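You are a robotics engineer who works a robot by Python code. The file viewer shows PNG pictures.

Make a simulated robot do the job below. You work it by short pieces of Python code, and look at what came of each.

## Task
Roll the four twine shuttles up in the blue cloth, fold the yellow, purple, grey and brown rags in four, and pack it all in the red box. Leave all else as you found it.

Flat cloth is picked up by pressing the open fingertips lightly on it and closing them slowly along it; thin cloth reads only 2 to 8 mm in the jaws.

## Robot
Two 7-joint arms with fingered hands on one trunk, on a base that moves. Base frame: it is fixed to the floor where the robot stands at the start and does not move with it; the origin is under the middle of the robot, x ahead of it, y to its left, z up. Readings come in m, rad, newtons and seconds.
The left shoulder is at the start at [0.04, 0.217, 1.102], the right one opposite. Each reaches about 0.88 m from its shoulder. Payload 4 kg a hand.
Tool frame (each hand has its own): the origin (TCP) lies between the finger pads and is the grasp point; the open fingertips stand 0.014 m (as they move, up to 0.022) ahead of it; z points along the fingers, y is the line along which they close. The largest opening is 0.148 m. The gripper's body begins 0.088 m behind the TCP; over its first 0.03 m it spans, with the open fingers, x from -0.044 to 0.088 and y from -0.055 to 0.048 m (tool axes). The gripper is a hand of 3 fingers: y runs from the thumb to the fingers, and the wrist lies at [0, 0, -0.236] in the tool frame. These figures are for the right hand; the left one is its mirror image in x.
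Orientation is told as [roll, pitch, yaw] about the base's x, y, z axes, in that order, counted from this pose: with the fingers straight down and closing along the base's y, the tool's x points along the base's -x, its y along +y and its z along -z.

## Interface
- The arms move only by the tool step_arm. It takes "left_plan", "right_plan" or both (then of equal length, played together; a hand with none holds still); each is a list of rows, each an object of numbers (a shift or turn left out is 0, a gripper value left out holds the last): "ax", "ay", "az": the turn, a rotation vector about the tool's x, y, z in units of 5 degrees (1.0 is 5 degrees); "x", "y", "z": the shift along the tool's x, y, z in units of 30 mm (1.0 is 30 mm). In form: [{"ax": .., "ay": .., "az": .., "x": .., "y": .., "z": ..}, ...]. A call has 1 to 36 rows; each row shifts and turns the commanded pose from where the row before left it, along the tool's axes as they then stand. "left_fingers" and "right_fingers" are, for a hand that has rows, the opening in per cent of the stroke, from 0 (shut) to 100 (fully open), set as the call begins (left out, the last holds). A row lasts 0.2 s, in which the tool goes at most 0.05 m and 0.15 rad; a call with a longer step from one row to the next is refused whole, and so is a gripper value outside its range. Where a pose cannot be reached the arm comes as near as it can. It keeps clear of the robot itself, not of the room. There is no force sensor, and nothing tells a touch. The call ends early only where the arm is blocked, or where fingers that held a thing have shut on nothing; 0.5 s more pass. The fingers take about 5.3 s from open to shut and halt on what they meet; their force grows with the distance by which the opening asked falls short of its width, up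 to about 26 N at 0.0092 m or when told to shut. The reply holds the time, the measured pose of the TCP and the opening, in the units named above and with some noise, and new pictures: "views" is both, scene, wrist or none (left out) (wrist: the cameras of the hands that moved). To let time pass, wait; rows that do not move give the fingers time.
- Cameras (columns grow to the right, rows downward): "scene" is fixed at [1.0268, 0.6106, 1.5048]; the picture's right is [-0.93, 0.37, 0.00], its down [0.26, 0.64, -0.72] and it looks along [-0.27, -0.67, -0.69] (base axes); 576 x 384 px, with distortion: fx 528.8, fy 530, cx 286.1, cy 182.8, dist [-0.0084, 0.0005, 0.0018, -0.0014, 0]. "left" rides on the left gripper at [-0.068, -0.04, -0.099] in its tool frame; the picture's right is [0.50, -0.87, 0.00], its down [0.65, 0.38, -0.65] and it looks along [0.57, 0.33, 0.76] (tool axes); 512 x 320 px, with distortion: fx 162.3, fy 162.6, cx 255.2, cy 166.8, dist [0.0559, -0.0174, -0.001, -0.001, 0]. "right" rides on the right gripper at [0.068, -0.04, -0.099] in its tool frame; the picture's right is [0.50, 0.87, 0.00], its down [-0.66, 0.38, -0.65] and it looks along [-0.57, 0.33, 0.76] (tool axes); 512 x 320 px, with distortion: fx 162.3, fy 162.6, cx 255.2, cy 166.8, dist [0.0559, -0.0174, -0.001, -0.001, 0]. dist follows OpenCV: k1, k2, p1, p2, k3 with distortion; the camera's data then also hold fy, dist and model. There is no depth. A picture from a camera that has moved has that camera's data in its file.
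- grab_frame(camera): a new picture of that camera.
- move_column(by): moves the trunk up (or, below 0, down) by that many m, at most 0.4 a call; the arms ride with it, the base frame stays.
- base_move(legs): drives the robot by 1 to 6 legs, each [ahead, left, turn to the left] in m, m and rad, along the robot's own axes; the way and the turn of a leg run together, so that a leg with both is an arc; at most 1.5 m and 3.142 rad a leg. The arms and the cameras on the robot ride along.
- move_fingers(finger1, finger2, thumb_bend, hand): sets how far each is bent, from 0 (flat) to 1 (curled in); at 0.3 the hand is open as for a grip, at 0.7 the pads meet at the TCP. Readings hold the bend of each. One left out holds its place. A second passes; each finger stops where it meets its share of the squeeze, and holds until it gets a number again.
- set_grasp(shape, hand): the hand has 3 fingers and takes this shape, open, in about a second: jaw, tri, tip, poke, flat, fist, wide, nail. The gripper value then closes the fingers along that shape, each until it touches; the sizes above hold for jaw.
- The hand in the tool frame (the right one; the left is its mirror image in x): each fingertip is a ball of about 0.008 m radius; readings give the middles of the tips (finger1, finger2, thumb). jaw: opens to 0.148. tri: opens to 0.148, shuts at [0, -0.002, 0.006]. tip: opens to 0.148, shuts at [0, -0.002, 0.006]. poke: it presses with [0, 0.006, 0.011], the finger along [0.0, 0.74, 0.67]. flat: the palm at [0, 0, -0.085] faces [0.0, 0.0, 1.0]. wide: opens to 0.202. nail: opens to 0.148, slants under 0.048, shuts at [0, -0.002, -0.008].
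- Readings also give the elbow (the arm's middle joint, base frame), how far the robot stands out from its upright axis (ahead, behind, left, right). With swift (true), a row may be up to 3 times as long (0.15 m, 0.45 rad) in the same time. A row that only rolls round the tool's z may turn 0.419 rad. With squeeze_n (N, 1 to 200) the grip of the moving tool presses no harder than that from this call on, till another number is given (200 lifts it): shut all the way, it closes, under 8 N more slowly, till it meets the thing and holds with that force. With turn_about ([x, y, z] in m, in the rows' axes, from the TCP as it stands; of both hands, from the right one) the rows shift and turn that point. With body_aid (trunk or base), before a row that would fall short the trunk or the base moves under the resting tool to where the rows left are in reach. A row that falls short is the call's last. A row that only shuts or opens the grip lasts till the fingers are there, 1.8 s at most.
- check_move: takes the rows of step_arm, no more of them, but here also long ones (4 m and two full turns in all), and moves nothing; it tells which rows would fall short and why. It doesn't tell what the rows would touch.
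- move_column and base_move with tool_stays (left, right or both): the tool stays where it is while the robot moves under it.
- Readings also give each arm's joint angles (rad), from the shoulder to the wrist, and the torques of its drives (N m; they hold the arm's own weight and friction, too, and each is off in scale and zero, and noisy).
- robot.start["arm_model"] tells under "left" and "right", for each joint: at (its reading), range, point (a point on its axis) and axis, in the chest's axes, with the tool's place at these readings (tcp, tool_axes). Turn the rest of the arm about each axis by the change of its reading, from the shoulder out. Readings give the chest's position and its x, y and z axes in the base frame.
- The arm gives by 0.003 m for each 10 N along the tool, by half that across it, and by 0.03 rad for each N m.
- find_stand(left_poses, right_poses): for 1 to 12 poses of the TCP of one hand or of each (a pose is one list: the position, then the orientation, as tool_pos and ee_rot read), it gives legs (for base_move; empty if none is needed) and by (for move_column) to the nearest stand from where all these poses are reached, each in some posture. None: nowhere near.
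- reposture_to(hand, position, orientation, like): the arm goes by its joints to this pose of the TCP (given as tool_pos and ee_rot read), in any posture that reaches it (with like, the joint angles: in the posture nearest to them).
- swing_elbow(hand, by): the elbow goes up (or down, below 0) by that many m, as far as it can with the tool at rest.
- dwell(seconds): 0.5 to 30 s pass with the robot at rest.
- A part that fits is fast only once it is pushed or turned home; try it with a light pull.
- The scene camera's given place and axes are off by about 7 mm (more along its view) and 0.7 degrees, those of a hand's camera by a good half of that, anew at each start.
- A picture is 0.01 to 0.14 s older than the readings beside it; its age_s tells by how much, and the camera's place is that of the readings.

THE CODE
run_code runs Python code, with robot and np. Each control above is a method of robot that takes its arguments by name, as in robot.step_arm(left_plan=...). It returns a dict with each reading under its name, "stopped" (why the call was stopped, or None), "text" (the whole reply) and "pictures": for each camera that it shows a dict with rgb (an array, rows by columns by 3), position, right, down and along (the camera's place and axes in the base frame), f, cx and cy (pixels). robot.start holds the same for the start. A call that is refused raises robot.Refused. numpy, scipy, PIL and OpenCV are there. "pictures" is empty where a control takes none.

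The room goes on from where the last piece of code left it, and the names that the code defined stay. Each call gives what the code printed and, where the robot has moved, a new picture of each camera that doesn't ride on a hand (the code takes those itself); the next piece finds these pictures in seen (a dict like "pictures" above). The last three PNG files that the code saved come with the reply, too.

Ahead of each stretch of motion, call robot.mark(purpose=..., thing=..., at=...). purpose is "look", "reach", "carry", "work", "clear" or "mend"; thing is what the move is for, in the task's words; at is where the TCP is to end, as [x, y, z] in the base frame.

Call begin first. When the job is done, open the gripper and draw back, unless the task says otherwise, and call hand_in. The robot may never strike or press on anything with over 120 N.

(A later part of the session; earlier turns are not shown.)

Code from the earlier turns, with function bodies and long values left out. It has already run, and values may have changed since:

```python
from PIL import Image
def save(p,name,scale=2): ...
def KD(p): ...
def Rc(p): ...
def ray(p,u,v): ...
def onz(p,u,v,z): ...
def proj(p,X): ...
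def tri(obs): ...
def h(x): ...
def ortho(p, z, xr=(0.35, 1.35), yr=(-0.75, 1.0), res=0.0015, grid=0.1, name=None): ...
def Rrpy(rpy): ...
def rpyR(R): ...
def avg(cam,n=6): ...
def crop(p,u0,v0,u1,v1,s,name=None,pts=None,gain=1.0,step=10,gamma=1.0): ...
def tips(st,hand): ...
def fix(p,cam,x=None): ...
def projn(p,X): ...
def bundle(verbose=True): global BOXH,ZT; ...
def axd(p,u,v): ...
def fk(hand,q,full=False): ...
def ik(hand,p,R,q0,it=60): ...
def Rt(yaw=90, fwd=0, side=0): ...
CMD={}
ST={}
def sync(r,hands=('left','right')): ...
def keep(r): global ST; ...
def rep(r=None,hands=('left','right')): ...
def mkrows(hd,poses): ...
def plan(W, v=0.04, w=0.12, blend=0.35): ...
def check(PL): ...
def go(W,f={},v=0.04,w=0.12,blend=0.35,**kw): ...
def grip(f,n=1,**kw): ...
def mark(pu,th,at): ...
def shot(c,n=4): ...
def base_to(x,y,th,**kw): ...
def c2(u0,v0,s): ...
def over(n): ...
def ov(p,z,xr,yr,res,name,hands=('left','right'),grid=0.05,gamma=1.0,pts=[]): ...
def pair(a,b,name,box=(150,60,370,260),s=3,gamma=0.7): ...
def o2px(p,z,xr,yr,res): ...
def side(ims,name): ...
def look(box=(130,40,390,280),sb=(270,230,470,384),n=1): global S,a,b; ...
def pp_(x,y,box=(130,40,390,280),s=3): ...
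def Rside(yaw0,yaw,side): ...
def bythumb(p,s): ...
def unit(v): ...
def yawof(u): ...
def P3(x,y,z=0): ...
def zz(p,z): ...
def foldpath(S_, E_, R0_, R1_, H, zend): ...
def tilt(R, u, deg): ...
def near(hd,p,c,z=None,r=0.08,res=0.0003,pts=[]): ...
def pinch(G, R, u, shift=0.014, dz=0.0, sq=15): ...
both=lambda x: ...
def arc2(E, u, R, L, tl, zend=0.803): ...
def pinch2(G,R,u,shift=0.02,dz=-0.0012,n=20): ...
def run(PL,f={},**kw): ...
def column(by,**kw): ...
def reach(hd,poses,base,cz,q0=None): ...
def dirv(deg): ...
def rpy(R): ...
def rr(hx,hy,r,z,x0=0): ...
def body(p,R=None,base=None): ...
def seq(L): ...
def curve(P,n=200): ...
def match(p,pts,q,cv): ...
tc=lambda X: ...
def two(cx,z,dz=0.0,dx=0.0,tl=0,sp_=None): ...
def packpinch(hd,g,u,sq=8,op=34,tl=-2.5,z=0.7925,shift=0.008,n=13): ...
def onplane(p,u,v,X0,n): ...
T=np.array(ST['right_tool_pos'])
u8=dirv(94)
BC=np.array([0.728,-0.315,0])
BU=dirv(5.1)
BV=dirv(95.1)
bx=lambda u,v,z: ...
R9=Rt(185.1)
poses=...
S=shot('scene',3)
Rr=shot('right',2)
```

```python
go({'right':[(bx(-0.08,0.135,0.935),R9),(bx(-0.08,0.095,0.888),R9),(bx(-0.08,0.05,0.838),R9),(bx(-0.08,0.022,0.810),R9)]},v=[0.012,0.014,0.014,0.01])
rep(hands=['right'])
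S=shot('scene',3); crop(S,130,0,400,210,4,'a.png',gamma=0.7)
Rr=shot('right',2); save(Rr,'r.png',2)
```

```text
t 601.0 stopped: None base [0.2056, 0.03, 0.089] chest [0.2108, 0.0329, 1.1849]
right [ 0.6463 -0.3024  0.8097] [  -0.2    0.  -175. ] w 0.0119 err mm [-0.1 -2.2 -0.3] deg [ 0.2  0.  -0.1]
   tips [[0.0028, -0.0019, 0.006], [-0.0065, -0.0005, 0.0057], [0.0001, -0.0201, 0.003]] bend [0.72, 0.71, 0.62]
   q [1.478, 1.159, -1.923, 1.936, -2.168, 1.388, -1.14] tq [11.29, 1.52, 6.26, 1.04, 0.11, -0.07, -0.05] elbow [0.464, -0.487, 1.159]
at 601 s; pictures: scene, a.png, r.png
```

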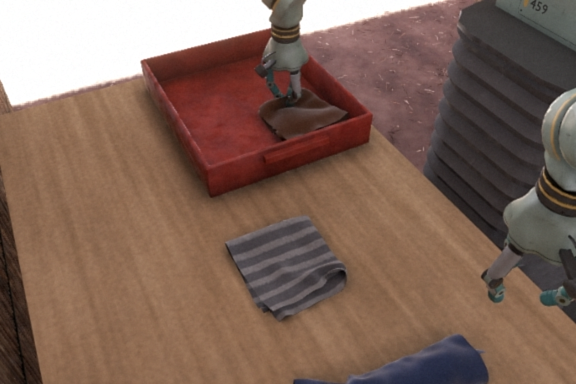

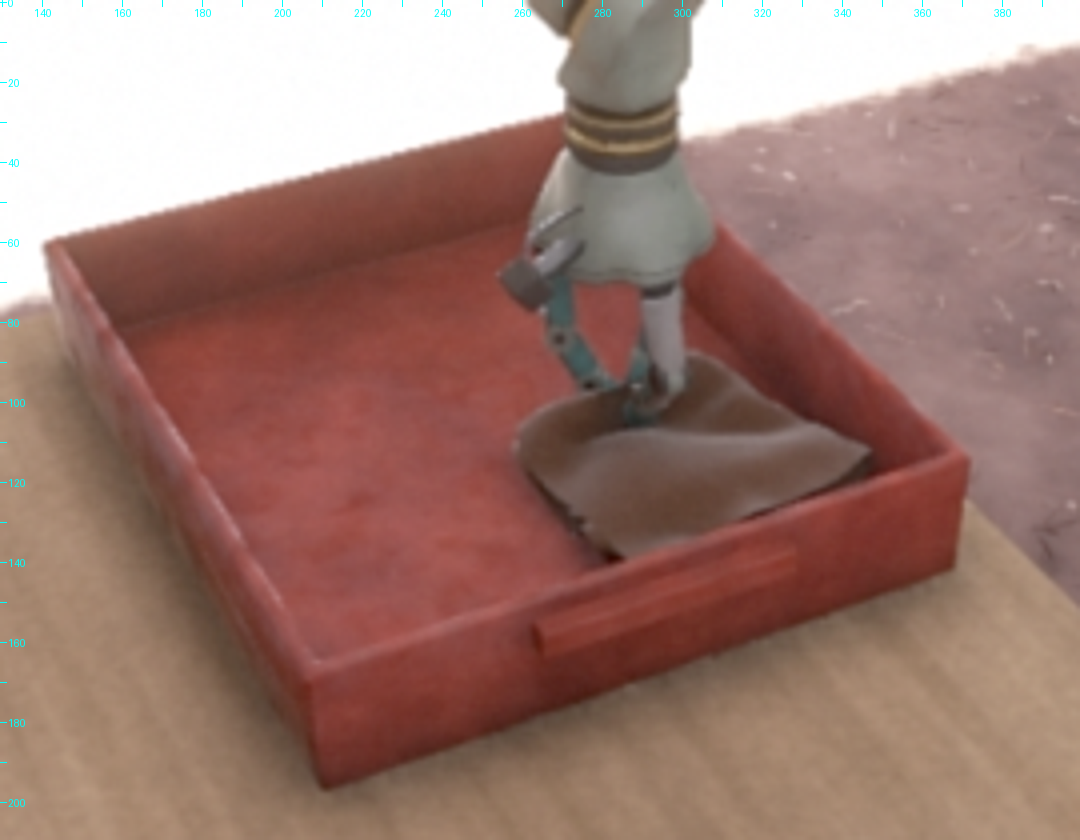

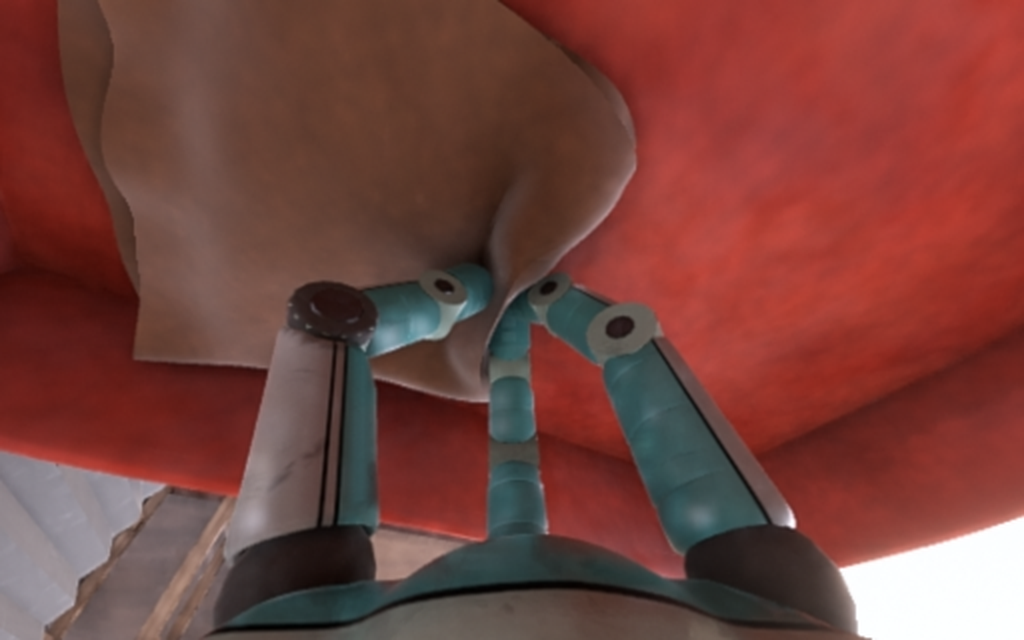

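```python
def uvz(X): d=np.array(X)-BC; return np.array([d@BU,d@BV,d[2]]).round(3)
X,e=tri([(S,348,113),(Rr,67,179.5)]); print(uvz(X),e)
for uv in [(259,110),(303,88),(284,138)]: print(uv,uvz(onz(S,*uv,0.80)))
for uv in [(318,75),(30,10),(70,147),(280,20)]: print(uv,uvz(onz(Rr,*uv,0.79)))
ov(Rr,0.79,(0.52,0.82),(-0.42,-0.08),0.0004,'b.png',hands=['right'],gamma=0.8,pts=[bx(-0.17,0.199,0.79),bx(-0.17,0,0.79),bx(0,0.199,0.79),bx(0,0,0.79)]);
```

```text
[-0.168  0.141  0.817] [0.0012, 0.0012]
(259, 110) [-0.011  0.024  0.8  ]
(303, 88) [-0.139 -0.005  0.8  ]
(284, 138) [-0.016  0.136  0.8  ]
(318, 75) [-0.016  0.012  0.79 ]
(30, 10) [-0.069  0.166  0.79 ]
(70, 147) [-0.165  0.157  0.79 ]
(280, 20) [-0.007  0.049  0.79 ]
at 601 s; pictures: b.png
```

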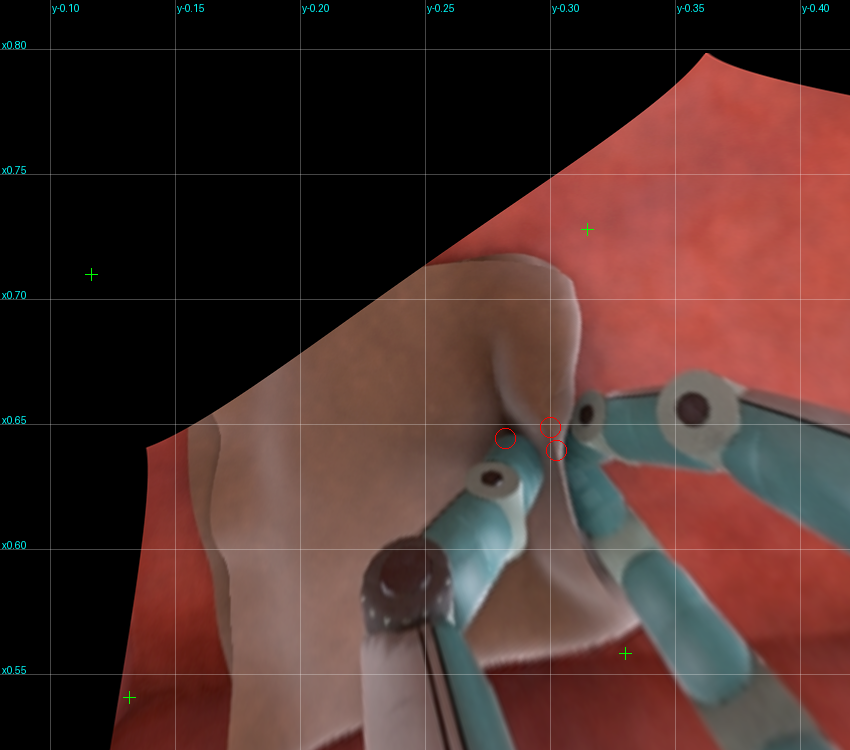

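```python
mark('carry','brown rag',bx(-0.067,0.014,0.81))
go({'right':[(bx(-0.067,0.014,0.810),R9)]},v=0.006)
Rr=shot('right',2); save(Rr,'r.png',2)
mark('clear','brown rag',bx(-0.067,0.0,0.88))
grip({'right':22},n=1)
rep(hands=['right'])
Rr2=shot('right',2); save(Rr2,'r2.png',2)
```

```text
t 603.5 stopped: None base [0.2056, 0.03, 0.089] chest [0.2111, 0.0327, 1.1849]
right [ 0.6598 -0.3093  0.8093] [  -0.2    0.  -175. ] w 0.0325 err mm [-0.2 -2.3 -0.7] deg [ 0.2  0.  -0.1]
   tips [[0.0215, 0.0119, 0.0046], [-0.0211, 0.0113, 0.0051], [0.0001, -0.0246, 0.0058]] bend [0.61, 0.61, 0.61]
   q [1.48, 1.145, -1.916, 1.878, -2.14, 1.384, -1.187] tq [12.49, 1.4, 6.79, 1.65, 0.12, -0.01, -0.05] elbow [0.468, -0.484, 1.159]
at 604 s; pictures: scene, r.png, r2.png
```

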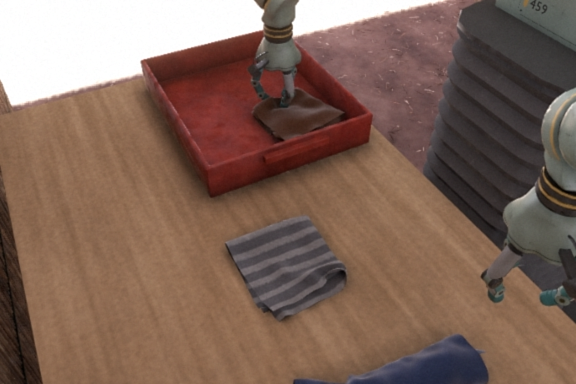

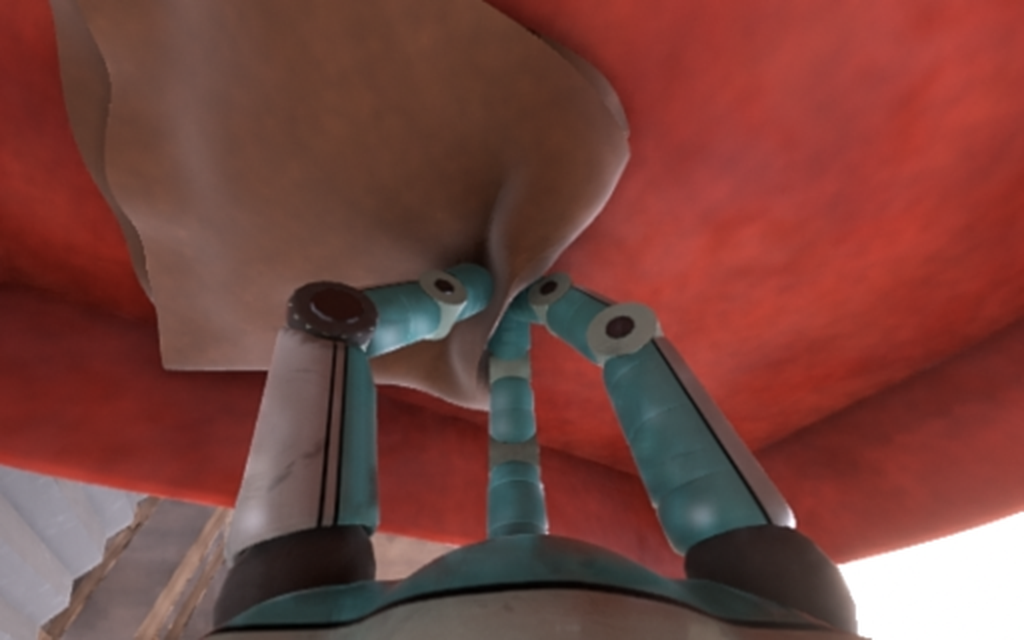

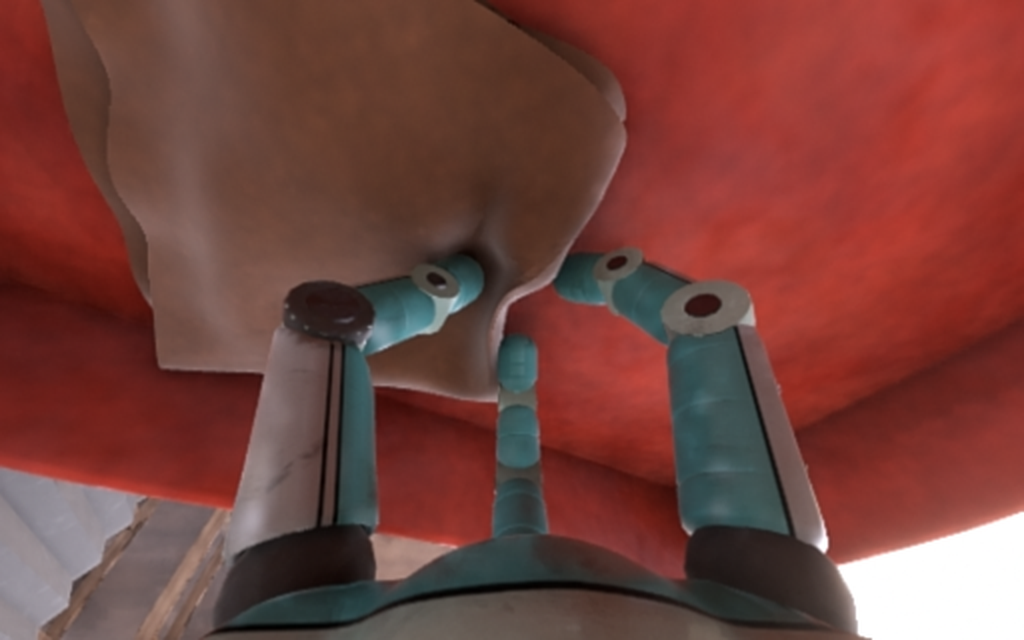

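```python
S=shot('scene',4)
ov(S,0.790,(0.68,0.95),(-0.10,0.25),0.0004,'a.png',hands=[],gamma=0.7)
crop(S,210,200,370,330,6,'b.png',gamma=0.7);
```

```text
at 604 s; pictures: a.png, b.png
```

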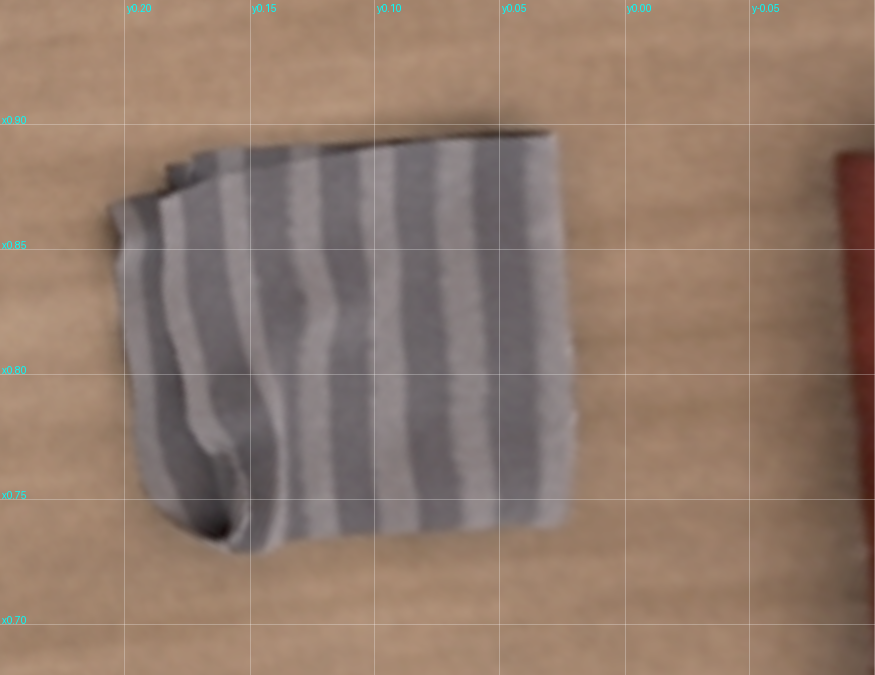

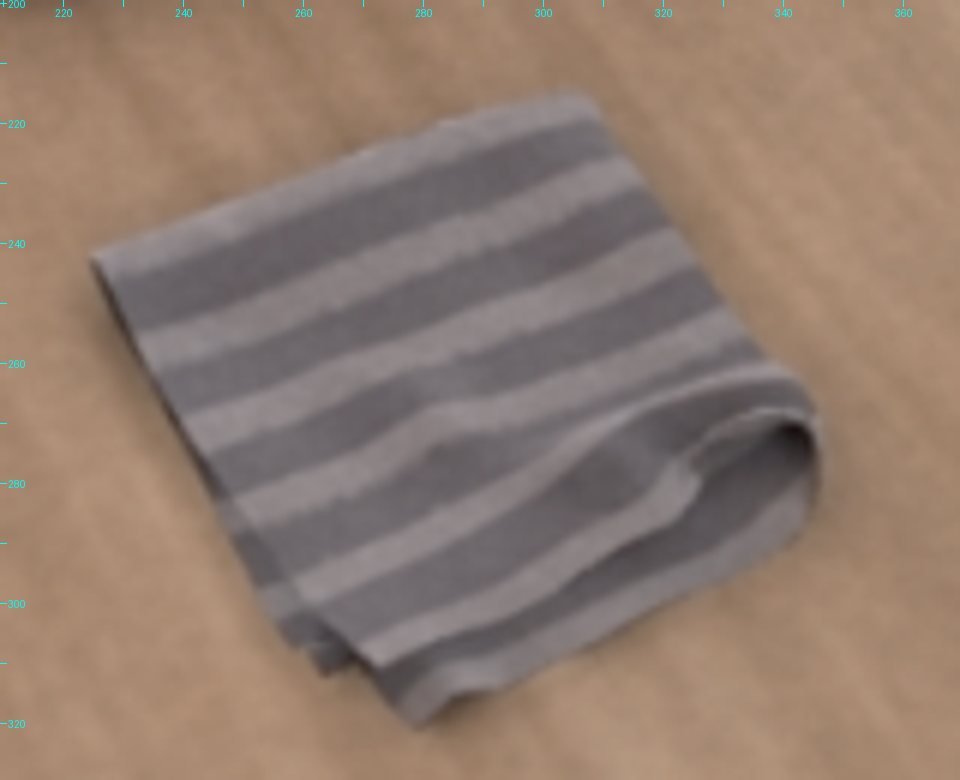

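```python
ug=dirv(88); g=np.array([0.817,0.018,0])+0.0055*ug
Rg=tilt(Rt(yawof(ug)),ug,-2.5)
print(yawof(ug), reach('right',[(zz(g,0.86),Rg),(zz(g,0.7925),Rg),(zz(g,1.05),Rg)],ST['robot x, y, heading'],ST['chest position'][2]))
mark('clear','brown rag',bx(-0.067,0.006,0.86))
go({'right':[(bx(-0.067,0.008,0.83),R9),(bx(-0.067,0.006,0.86),R9)]},v=[0.01,0.02])
Rr0=shot('right',1)
mark('reach','grey rag',zz(g,0.7925))
go({'right':[(bx(-0.04,0.06,0.91),R9),(zz(g-0.05*ug,0.91),Rg),(zz(g,0.85),Rg)]},{'right':34},v=[0.035,0.04,0.025])
rep(hands=['right'])
Rr=shot('right',3); save(Rr,'r.png',2)
ov(Rr,0.786,(0.72,0.92),(-0.06,0.16),0.00025,'b.png',hands=['right'],gamma=0.8,pts=[g])
S=shot('scene',3); crop(S,130,0,400,330,3,'a.png',gamma=0.7);
```

```text
178.0 ['0:j2 0.59', '0:j2 0.54', '0:j2 0.58']
t 608.8 stopped: None base [0.2056, 0.03, 0.089] chest [0.2121, 0.0346, 1.1847]
right [0.8175 0.0223 0.8505] [ -2.6   0.  178.1] w 0.0486 err mm [ 0.3 -1.2  0.5] deg [ 0.1 -0.   0.1]
   tips [[0.0288, 0.0167, 0.0057], [-0.0284, 0.0173, 0.0067], [0.0004, -0.0329, 0.0062]] bend [0.56, 0.56, 0.57]
   q [1.489, 0.206, -1.765, 1.065, -1.974, 1.557, -1.051] tq [22.04, 0.42, 6.19, 0.63, 0.18, -0.01, -0.07] elbow [0.63, -0.193, 1.15]
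at 609 s; pictures: scene, r.png, b.png, a.png
```

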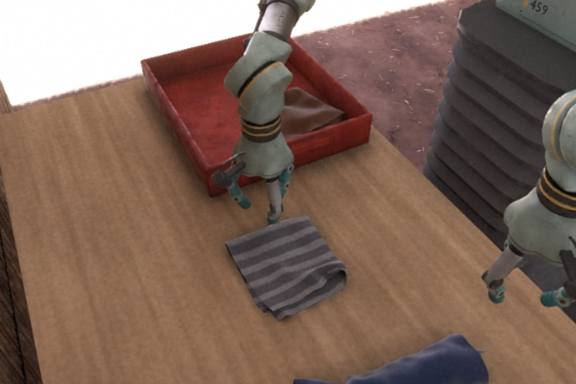

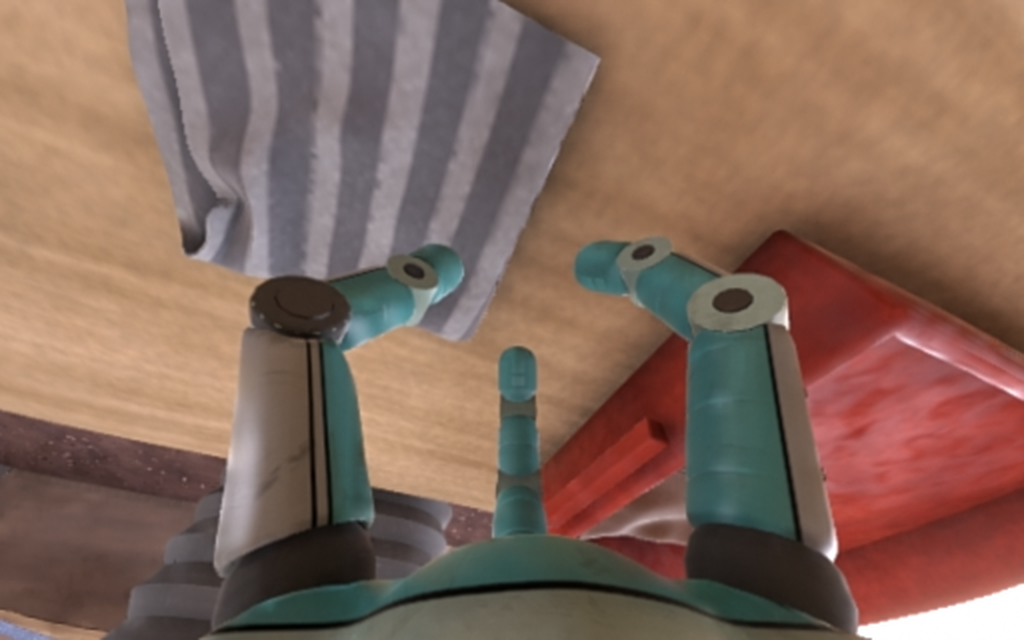

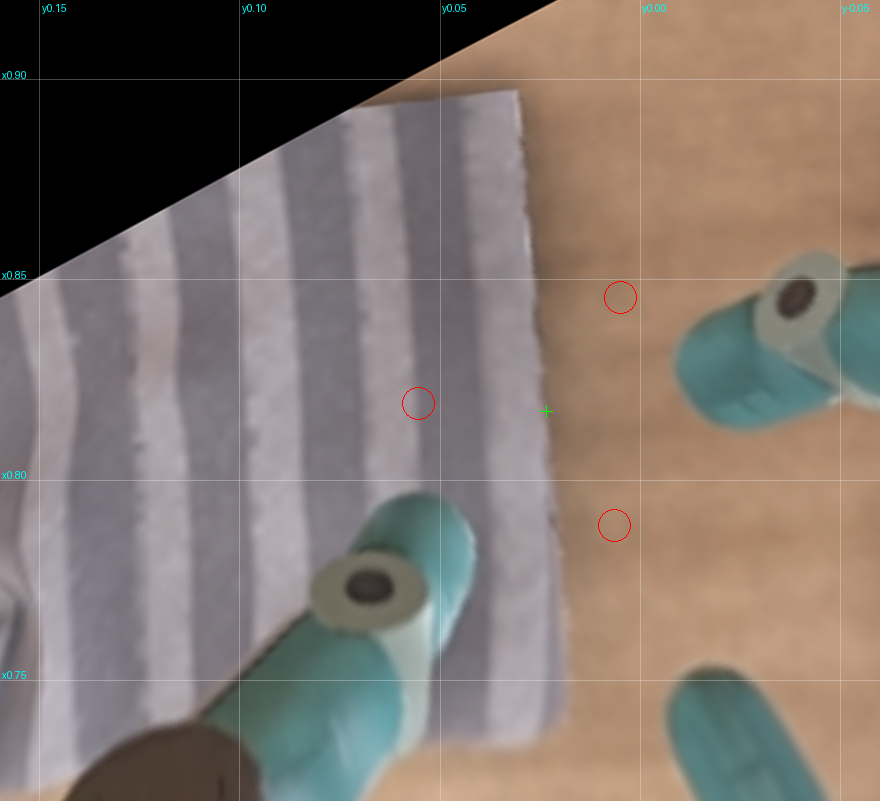

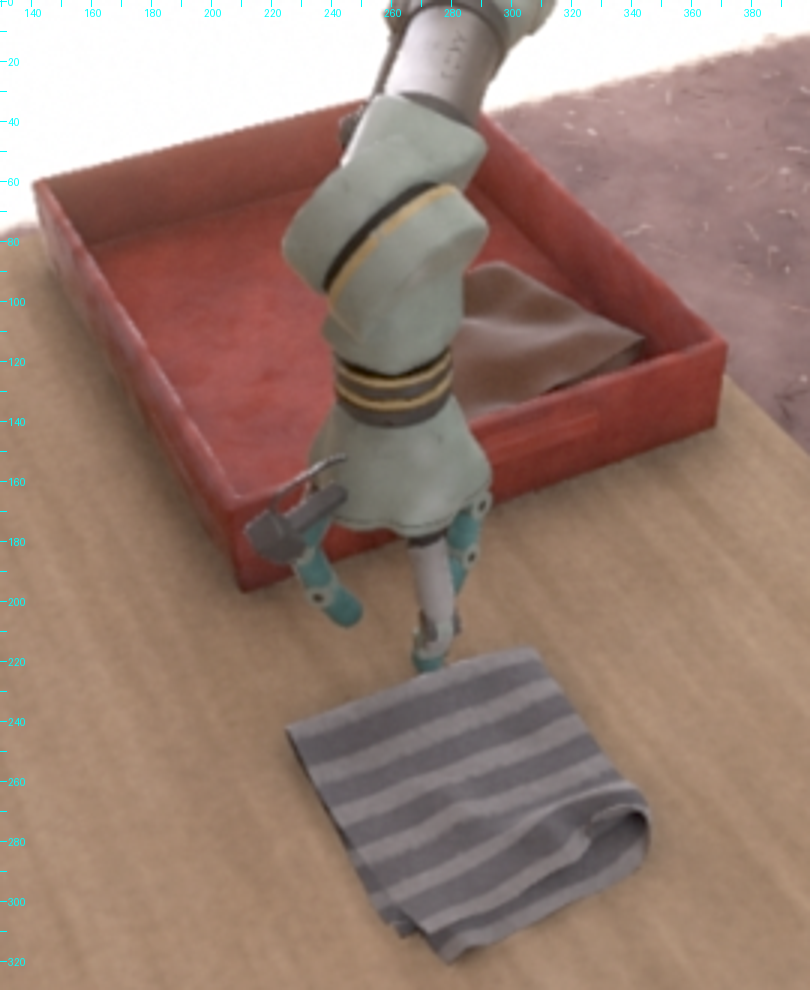

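```python
ug=dirv(94.7); g=np.array([0.817,0.0235,0])+0.0060*ug
mark('reach','grey rag',zz(g,0.7925))
p0=packpinch('right',g,ug)
Rr=shot('right',2)
side([Image.fromarray(p0['rgb']).crop((130,20,400,240)).resize((810,660),Image.BICUBIC),Image.fromarray(Rr['rgb']).crop((130,20,400,240)).resize((810,660),Image.BICUBIC)],'a.png')
```

```text
t 610.5 stopped: None base [0.2056, 0.03, 0.089] chest [0.2112, 0.0346, 1.1848]
right [0.817  0.0282 0.7962] [  -2.4    0.  -175.3] w 0.049 err mm [ 0.5 -1.3  3.7] deg [-0.1 -0.  -0. ]
   tips [[0.0289, 0.0168, 0.0061], [-0.0284, 0.0173, 0.0067], [0.0004, -0.0329, 0.0062]] bend [0.56, 0.56, 0.57]
   q [1.396, 0.148, -1.785, 0.942, -1.97, 1.473, -1.187] tq [18.16, -0.5, 4.72, 0.79, 0.19, -0.2, -0.08] elbow [0.625, -0.173, 1.116]
t 615.9 stopped: None base [0.2056, 0.03, 0.089] chest [0.2111, 0.0344, 1.1847]
right [0.8169 0.0345 0.7967] [  -2.5    0.1 -175.3] w 0.0095 err mm [ 1.  -3.   4.2] deg [ 0.  -0.1 -0. ]
   tips [[0.0088, 0.0051, 0.0072], [-0.007, 0.0034, 0.0068], [-0.0003, -0.0191, 0.0058]] bend [0.68, 0.69, 0.64]
   q [1.395, 0.136, -1.784, 0.932, -1.969, 1.471, -1.183] tq [17.39, -1.88, 4.7, 1.53, 0.51, -0.22, -0.01] elbow [0.625, -0.168, 1.115]
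at 616 s; pictures: scene, a.png
```

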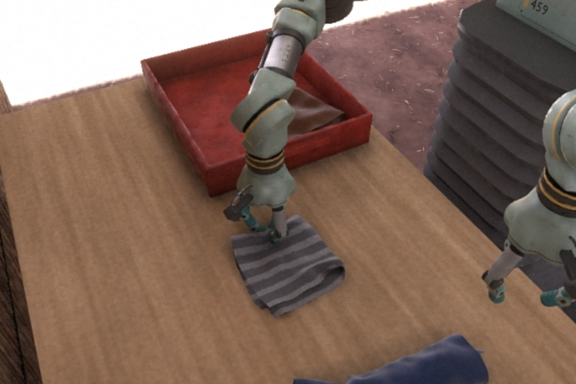

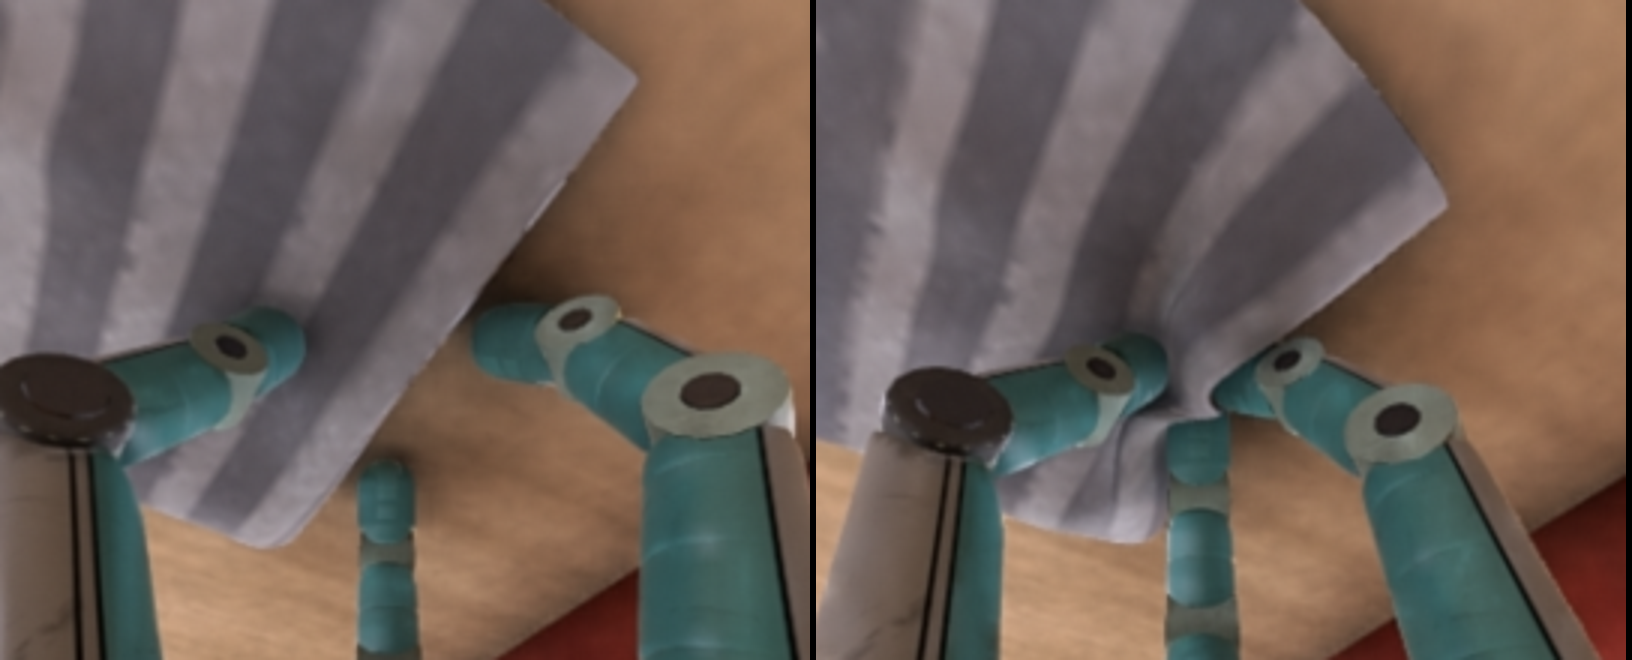

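```python
grip({'right':0},squeeze_n=12); rep(hands=['right'])
mark('carry','grey rag',bx(0.08,0.02,0.81))
g1=CMD['right'][0].copy()
go({'right':[(zz(g1,0.812),None),(zz(g1+0.012*ug,0.87),R9)]},v=[0.007,0.015]); rep(hands=['right'])
S=shot('scene',3); crop(S,190,130,400,330,4,'a.png',gamma=0.7)
Rr=shot('right',2); save(Rr,'r.png',2)
```

```text
t 616.7 stopped: None base [0.2056, 0.03, 0.089] chest [0.2112, 0.0344, 1.1847]
right [0.817  0.0349 0.7966] [  -2.6    0.1 -175.3] w 0.0095 err mm [ 1.1 -2.6  4.1] deg [ 0.1 -0.1 -0. ]
   tips [[0.0098, 0.0037, 0.0071], [-0.007, 0.0034, 0.0068], [-0.0003, -0.0191, 0.0058]] bend [0.68, 0.69, 0.64]
   q [1.395, 0.134, -1.784, 0.93, -1.969, 1.471, -1.183] tq [16.9, -1.37, 4.89, 1.17, 0.45, -0.18, -0.07] elbow [0.625, -0.167, 1.115]
t 618.6 stopped: None base [0.2056, 0.03, 0.089] chest [0.2121, 0.035, 1.1847]
right [0.8147 0.0484 0.8711] [   0.     0.  -174.8] w 0.0095 err mm [-0.2 -1.   1.1] deg [-0.   0.   0.1]
   tips [[0.0098, 0.0037, 0.0071], [-0.0083, 0.0026, 0.0064], [0.0007, -0.018, 0.0051]] bend [0.68, 0.69, 0.64]
   q [1.541, 0.119, -1.808, 1.007, -1.948, 1.609, -1.171] tq [22.35, 0.62, 5.74, 0.39, 0.15, 0.07, -0.08] elbow [0.631, -0.161, 1.168]
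at 619 s; pictures: scene, a.png, r.png
```

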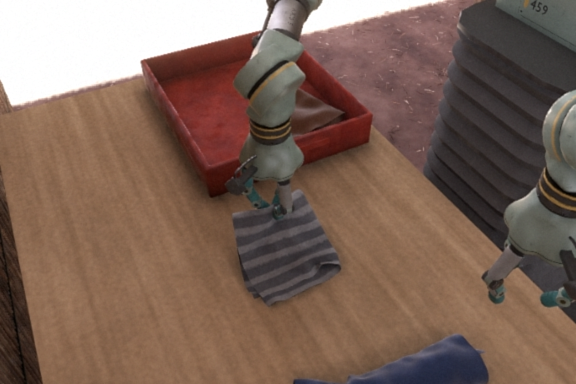

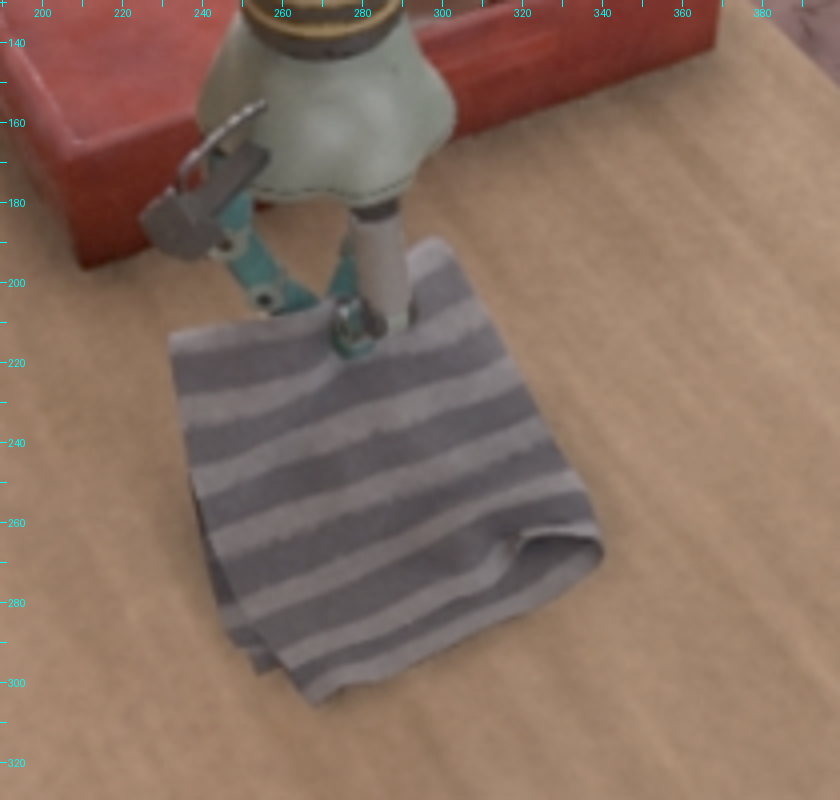

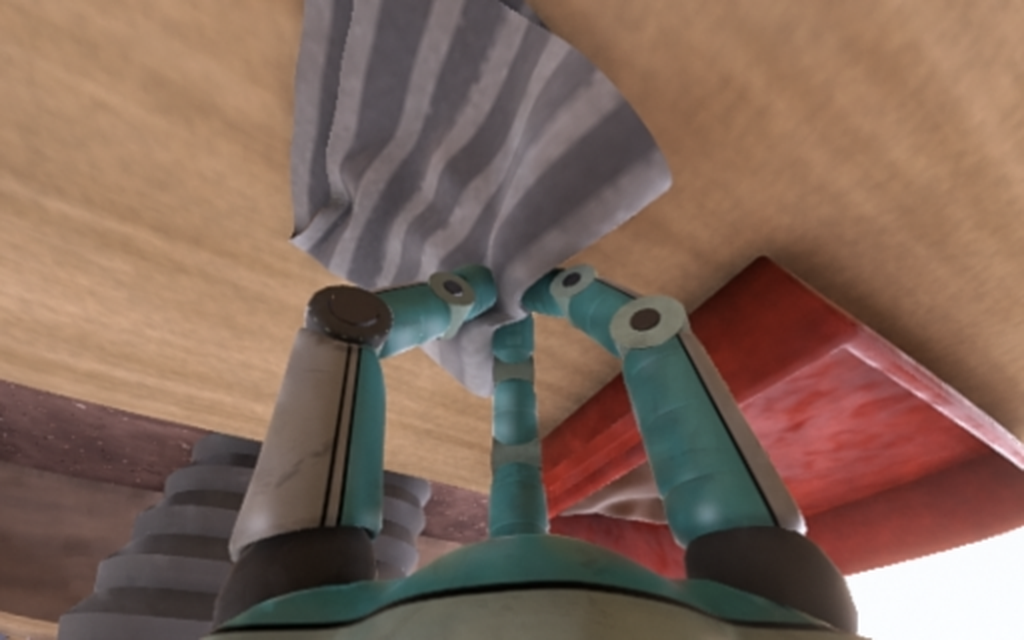

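```python
go({'right':[(zz(g1+0.03*ug,0.95),R9),(zz(g1+0.0*ug,1.03),R9),(np.array([0.80,-0.01,1.05]),R9)]},v=[0.018,0.022,0.025]); rep(hands=['right'])
S=shot('scene',3); crop(S,170,60,400,260,4,'a.png',gamma=0.7)
Rr=shot('right',2); crop(Rr,130,0,400,230,4,'b.png',gamma=0.8);
```

```text
t 621.4 stopped: None base [0.2056, 0.03, 0.089] chest [0.212, 0.0344, 1.1846]
right [ 0.7995 -0.012   1.0509] [  -0.1    0.  -174.8] w 0.0095 err mm [-0.5 -2.   0.9] deg [0.1 0.  0.1]
   tips [[0.0098, 0.0037, 0.0071], [-0.0083, 0.0026, 0.0064], [0.0007, -0.018, 0.0051]] bend [0.68, 0.69, 0.64]
   q [1.866, 0.302, -1.777, 1.223, -1.874, 1.89, -1.286] tq [21.32, 0.81, 6.24, -0.22, 0.19, 0.07, -0.07] elbow [0.615, -0.229, 1.284]
at 623 s; pictures: scene, a.png, b.png
```

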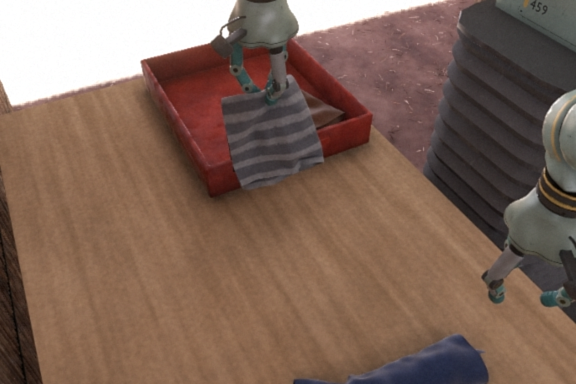

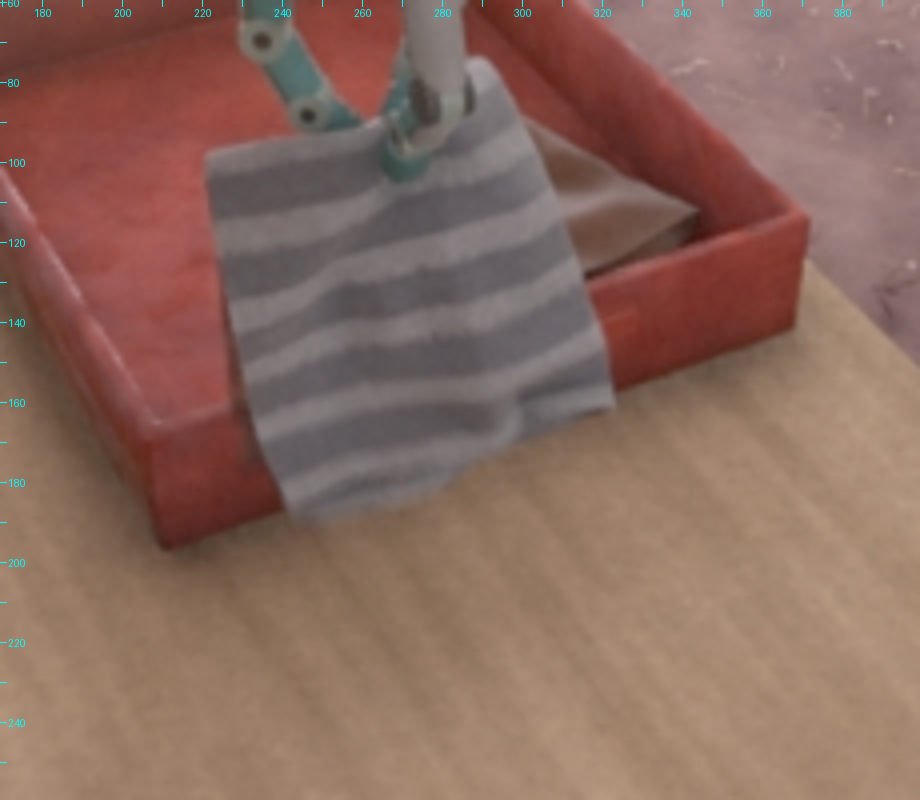

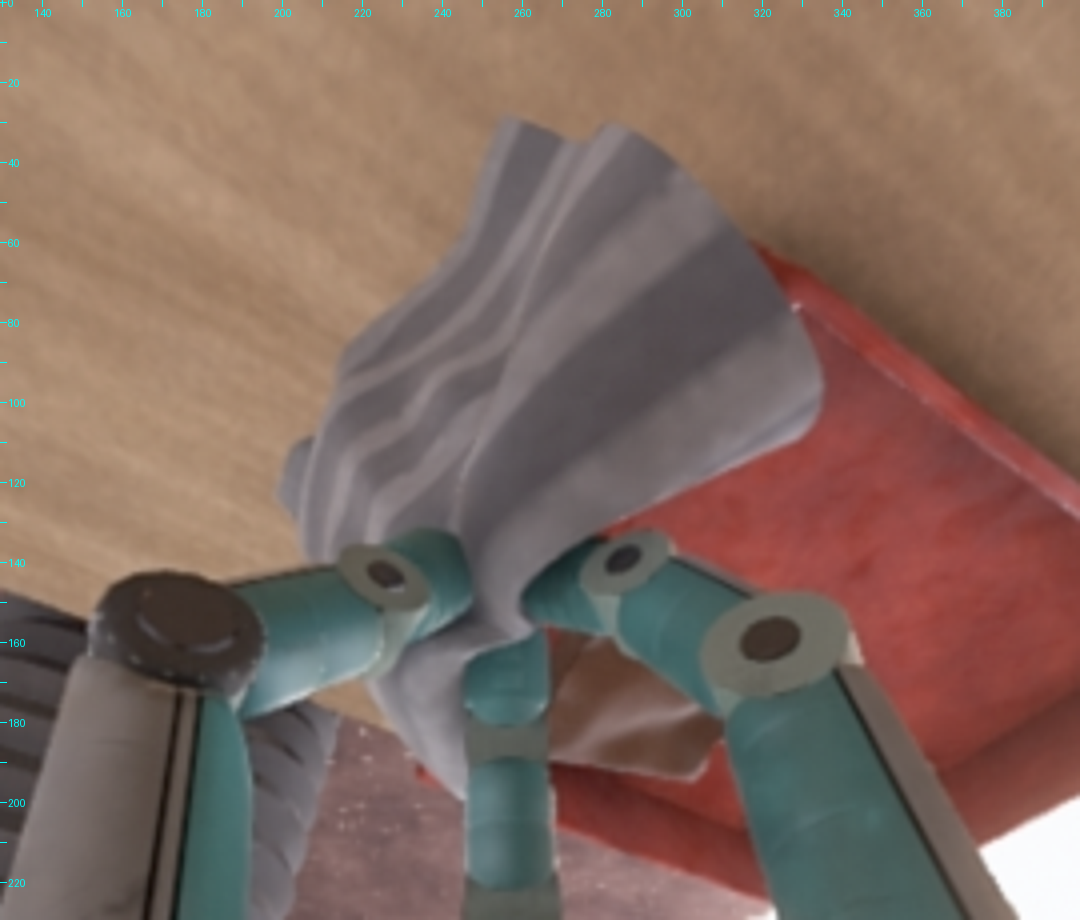

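```python
S=shot('scene',2); Rr=shot('right',2)
crop(S,170,60,400,260,4,'a.png',gamma=0.7); crop(Rr,130,0,400,230,4,'b.png',gamma=0.8)
T=np.array(ST['right_tool_pos'])
def rel(X): d=np.array(X)-T; return np.array([d@BU,d@BV,d[2]]).round(3)
for a,b in [((243,189),(257,29)),((323,161),(200,120)),((221,98),(333,104))]:
    X,e=tri([(S,*a),(Rr,*b)]); print(rel(X),e)
```

```text
[ 0.061  0.035 -0.147] [0.0007, 0.0007]
[-0.07   0.057 -0.127] [0.0033, 0.0033]
[ 0.058 -0.027 -0.012] [0.0015, 0.0015]
at 624 s; pictures: a.png, b.png
```

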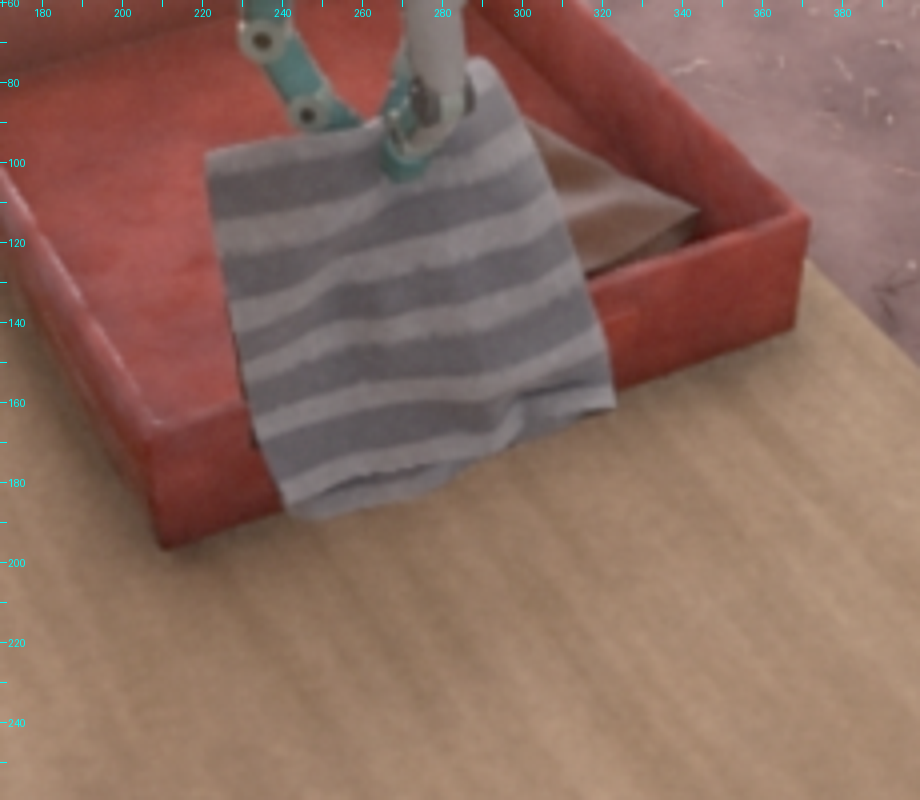

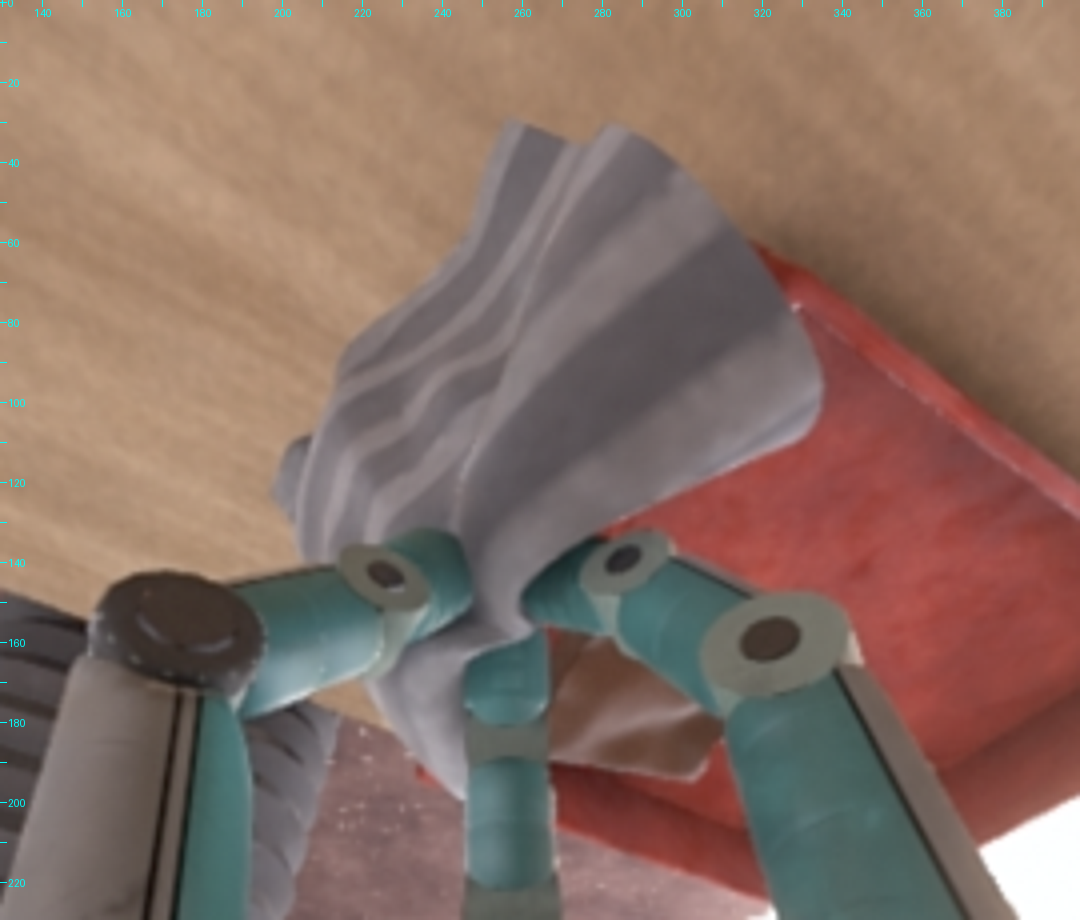

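```python
uu=0.082
mark('carry','grey rag',bx(uu,0.01,0.81))
go({'right':[(bx(uu,0.105,1.045),R9),(bx(uu,0.11,0.985),R9),(bx(uu,0.125,0.955),R9)]},v=[0.028,0.016,0.012],blend=0.3)
rep(hands=['right'])
S=shot('scene',3); crop(S,130,0,400,210,4,'a.png',gamma=0.7)
Rr=shot('right',2); save(Rr,'r.png',2)
```

```text
t 627.2 stopped: None base [0.2056, 0.03, 0.089] chest [0.2121, 0.0335, 1.1846]
right [ 0.7977 -0.186   0.9548] [  -0.1   -0.1 -174.8] w 0.0095 err mm [-0.9 -2.8 -0.2] deg [0.1 0.1 0.1]
   tips [[0.0098, 0.0037, 0.0071], [-0.0083, 0.0026, 0.0064], [0.0007, -0.018, 0.0051]] bend [0.68, 0.69, 0.64]
   q [1.749, 0.693, -1.855, 1.435, -1.93, 1.703, -1.381] tq [18.37, -0.85, 7.45, 0.38, 0.01, -0.11, 0.01] elbow [0.579, -0.364, 1.23]
at 628 s; pictures: scene, a.png, r.png
```

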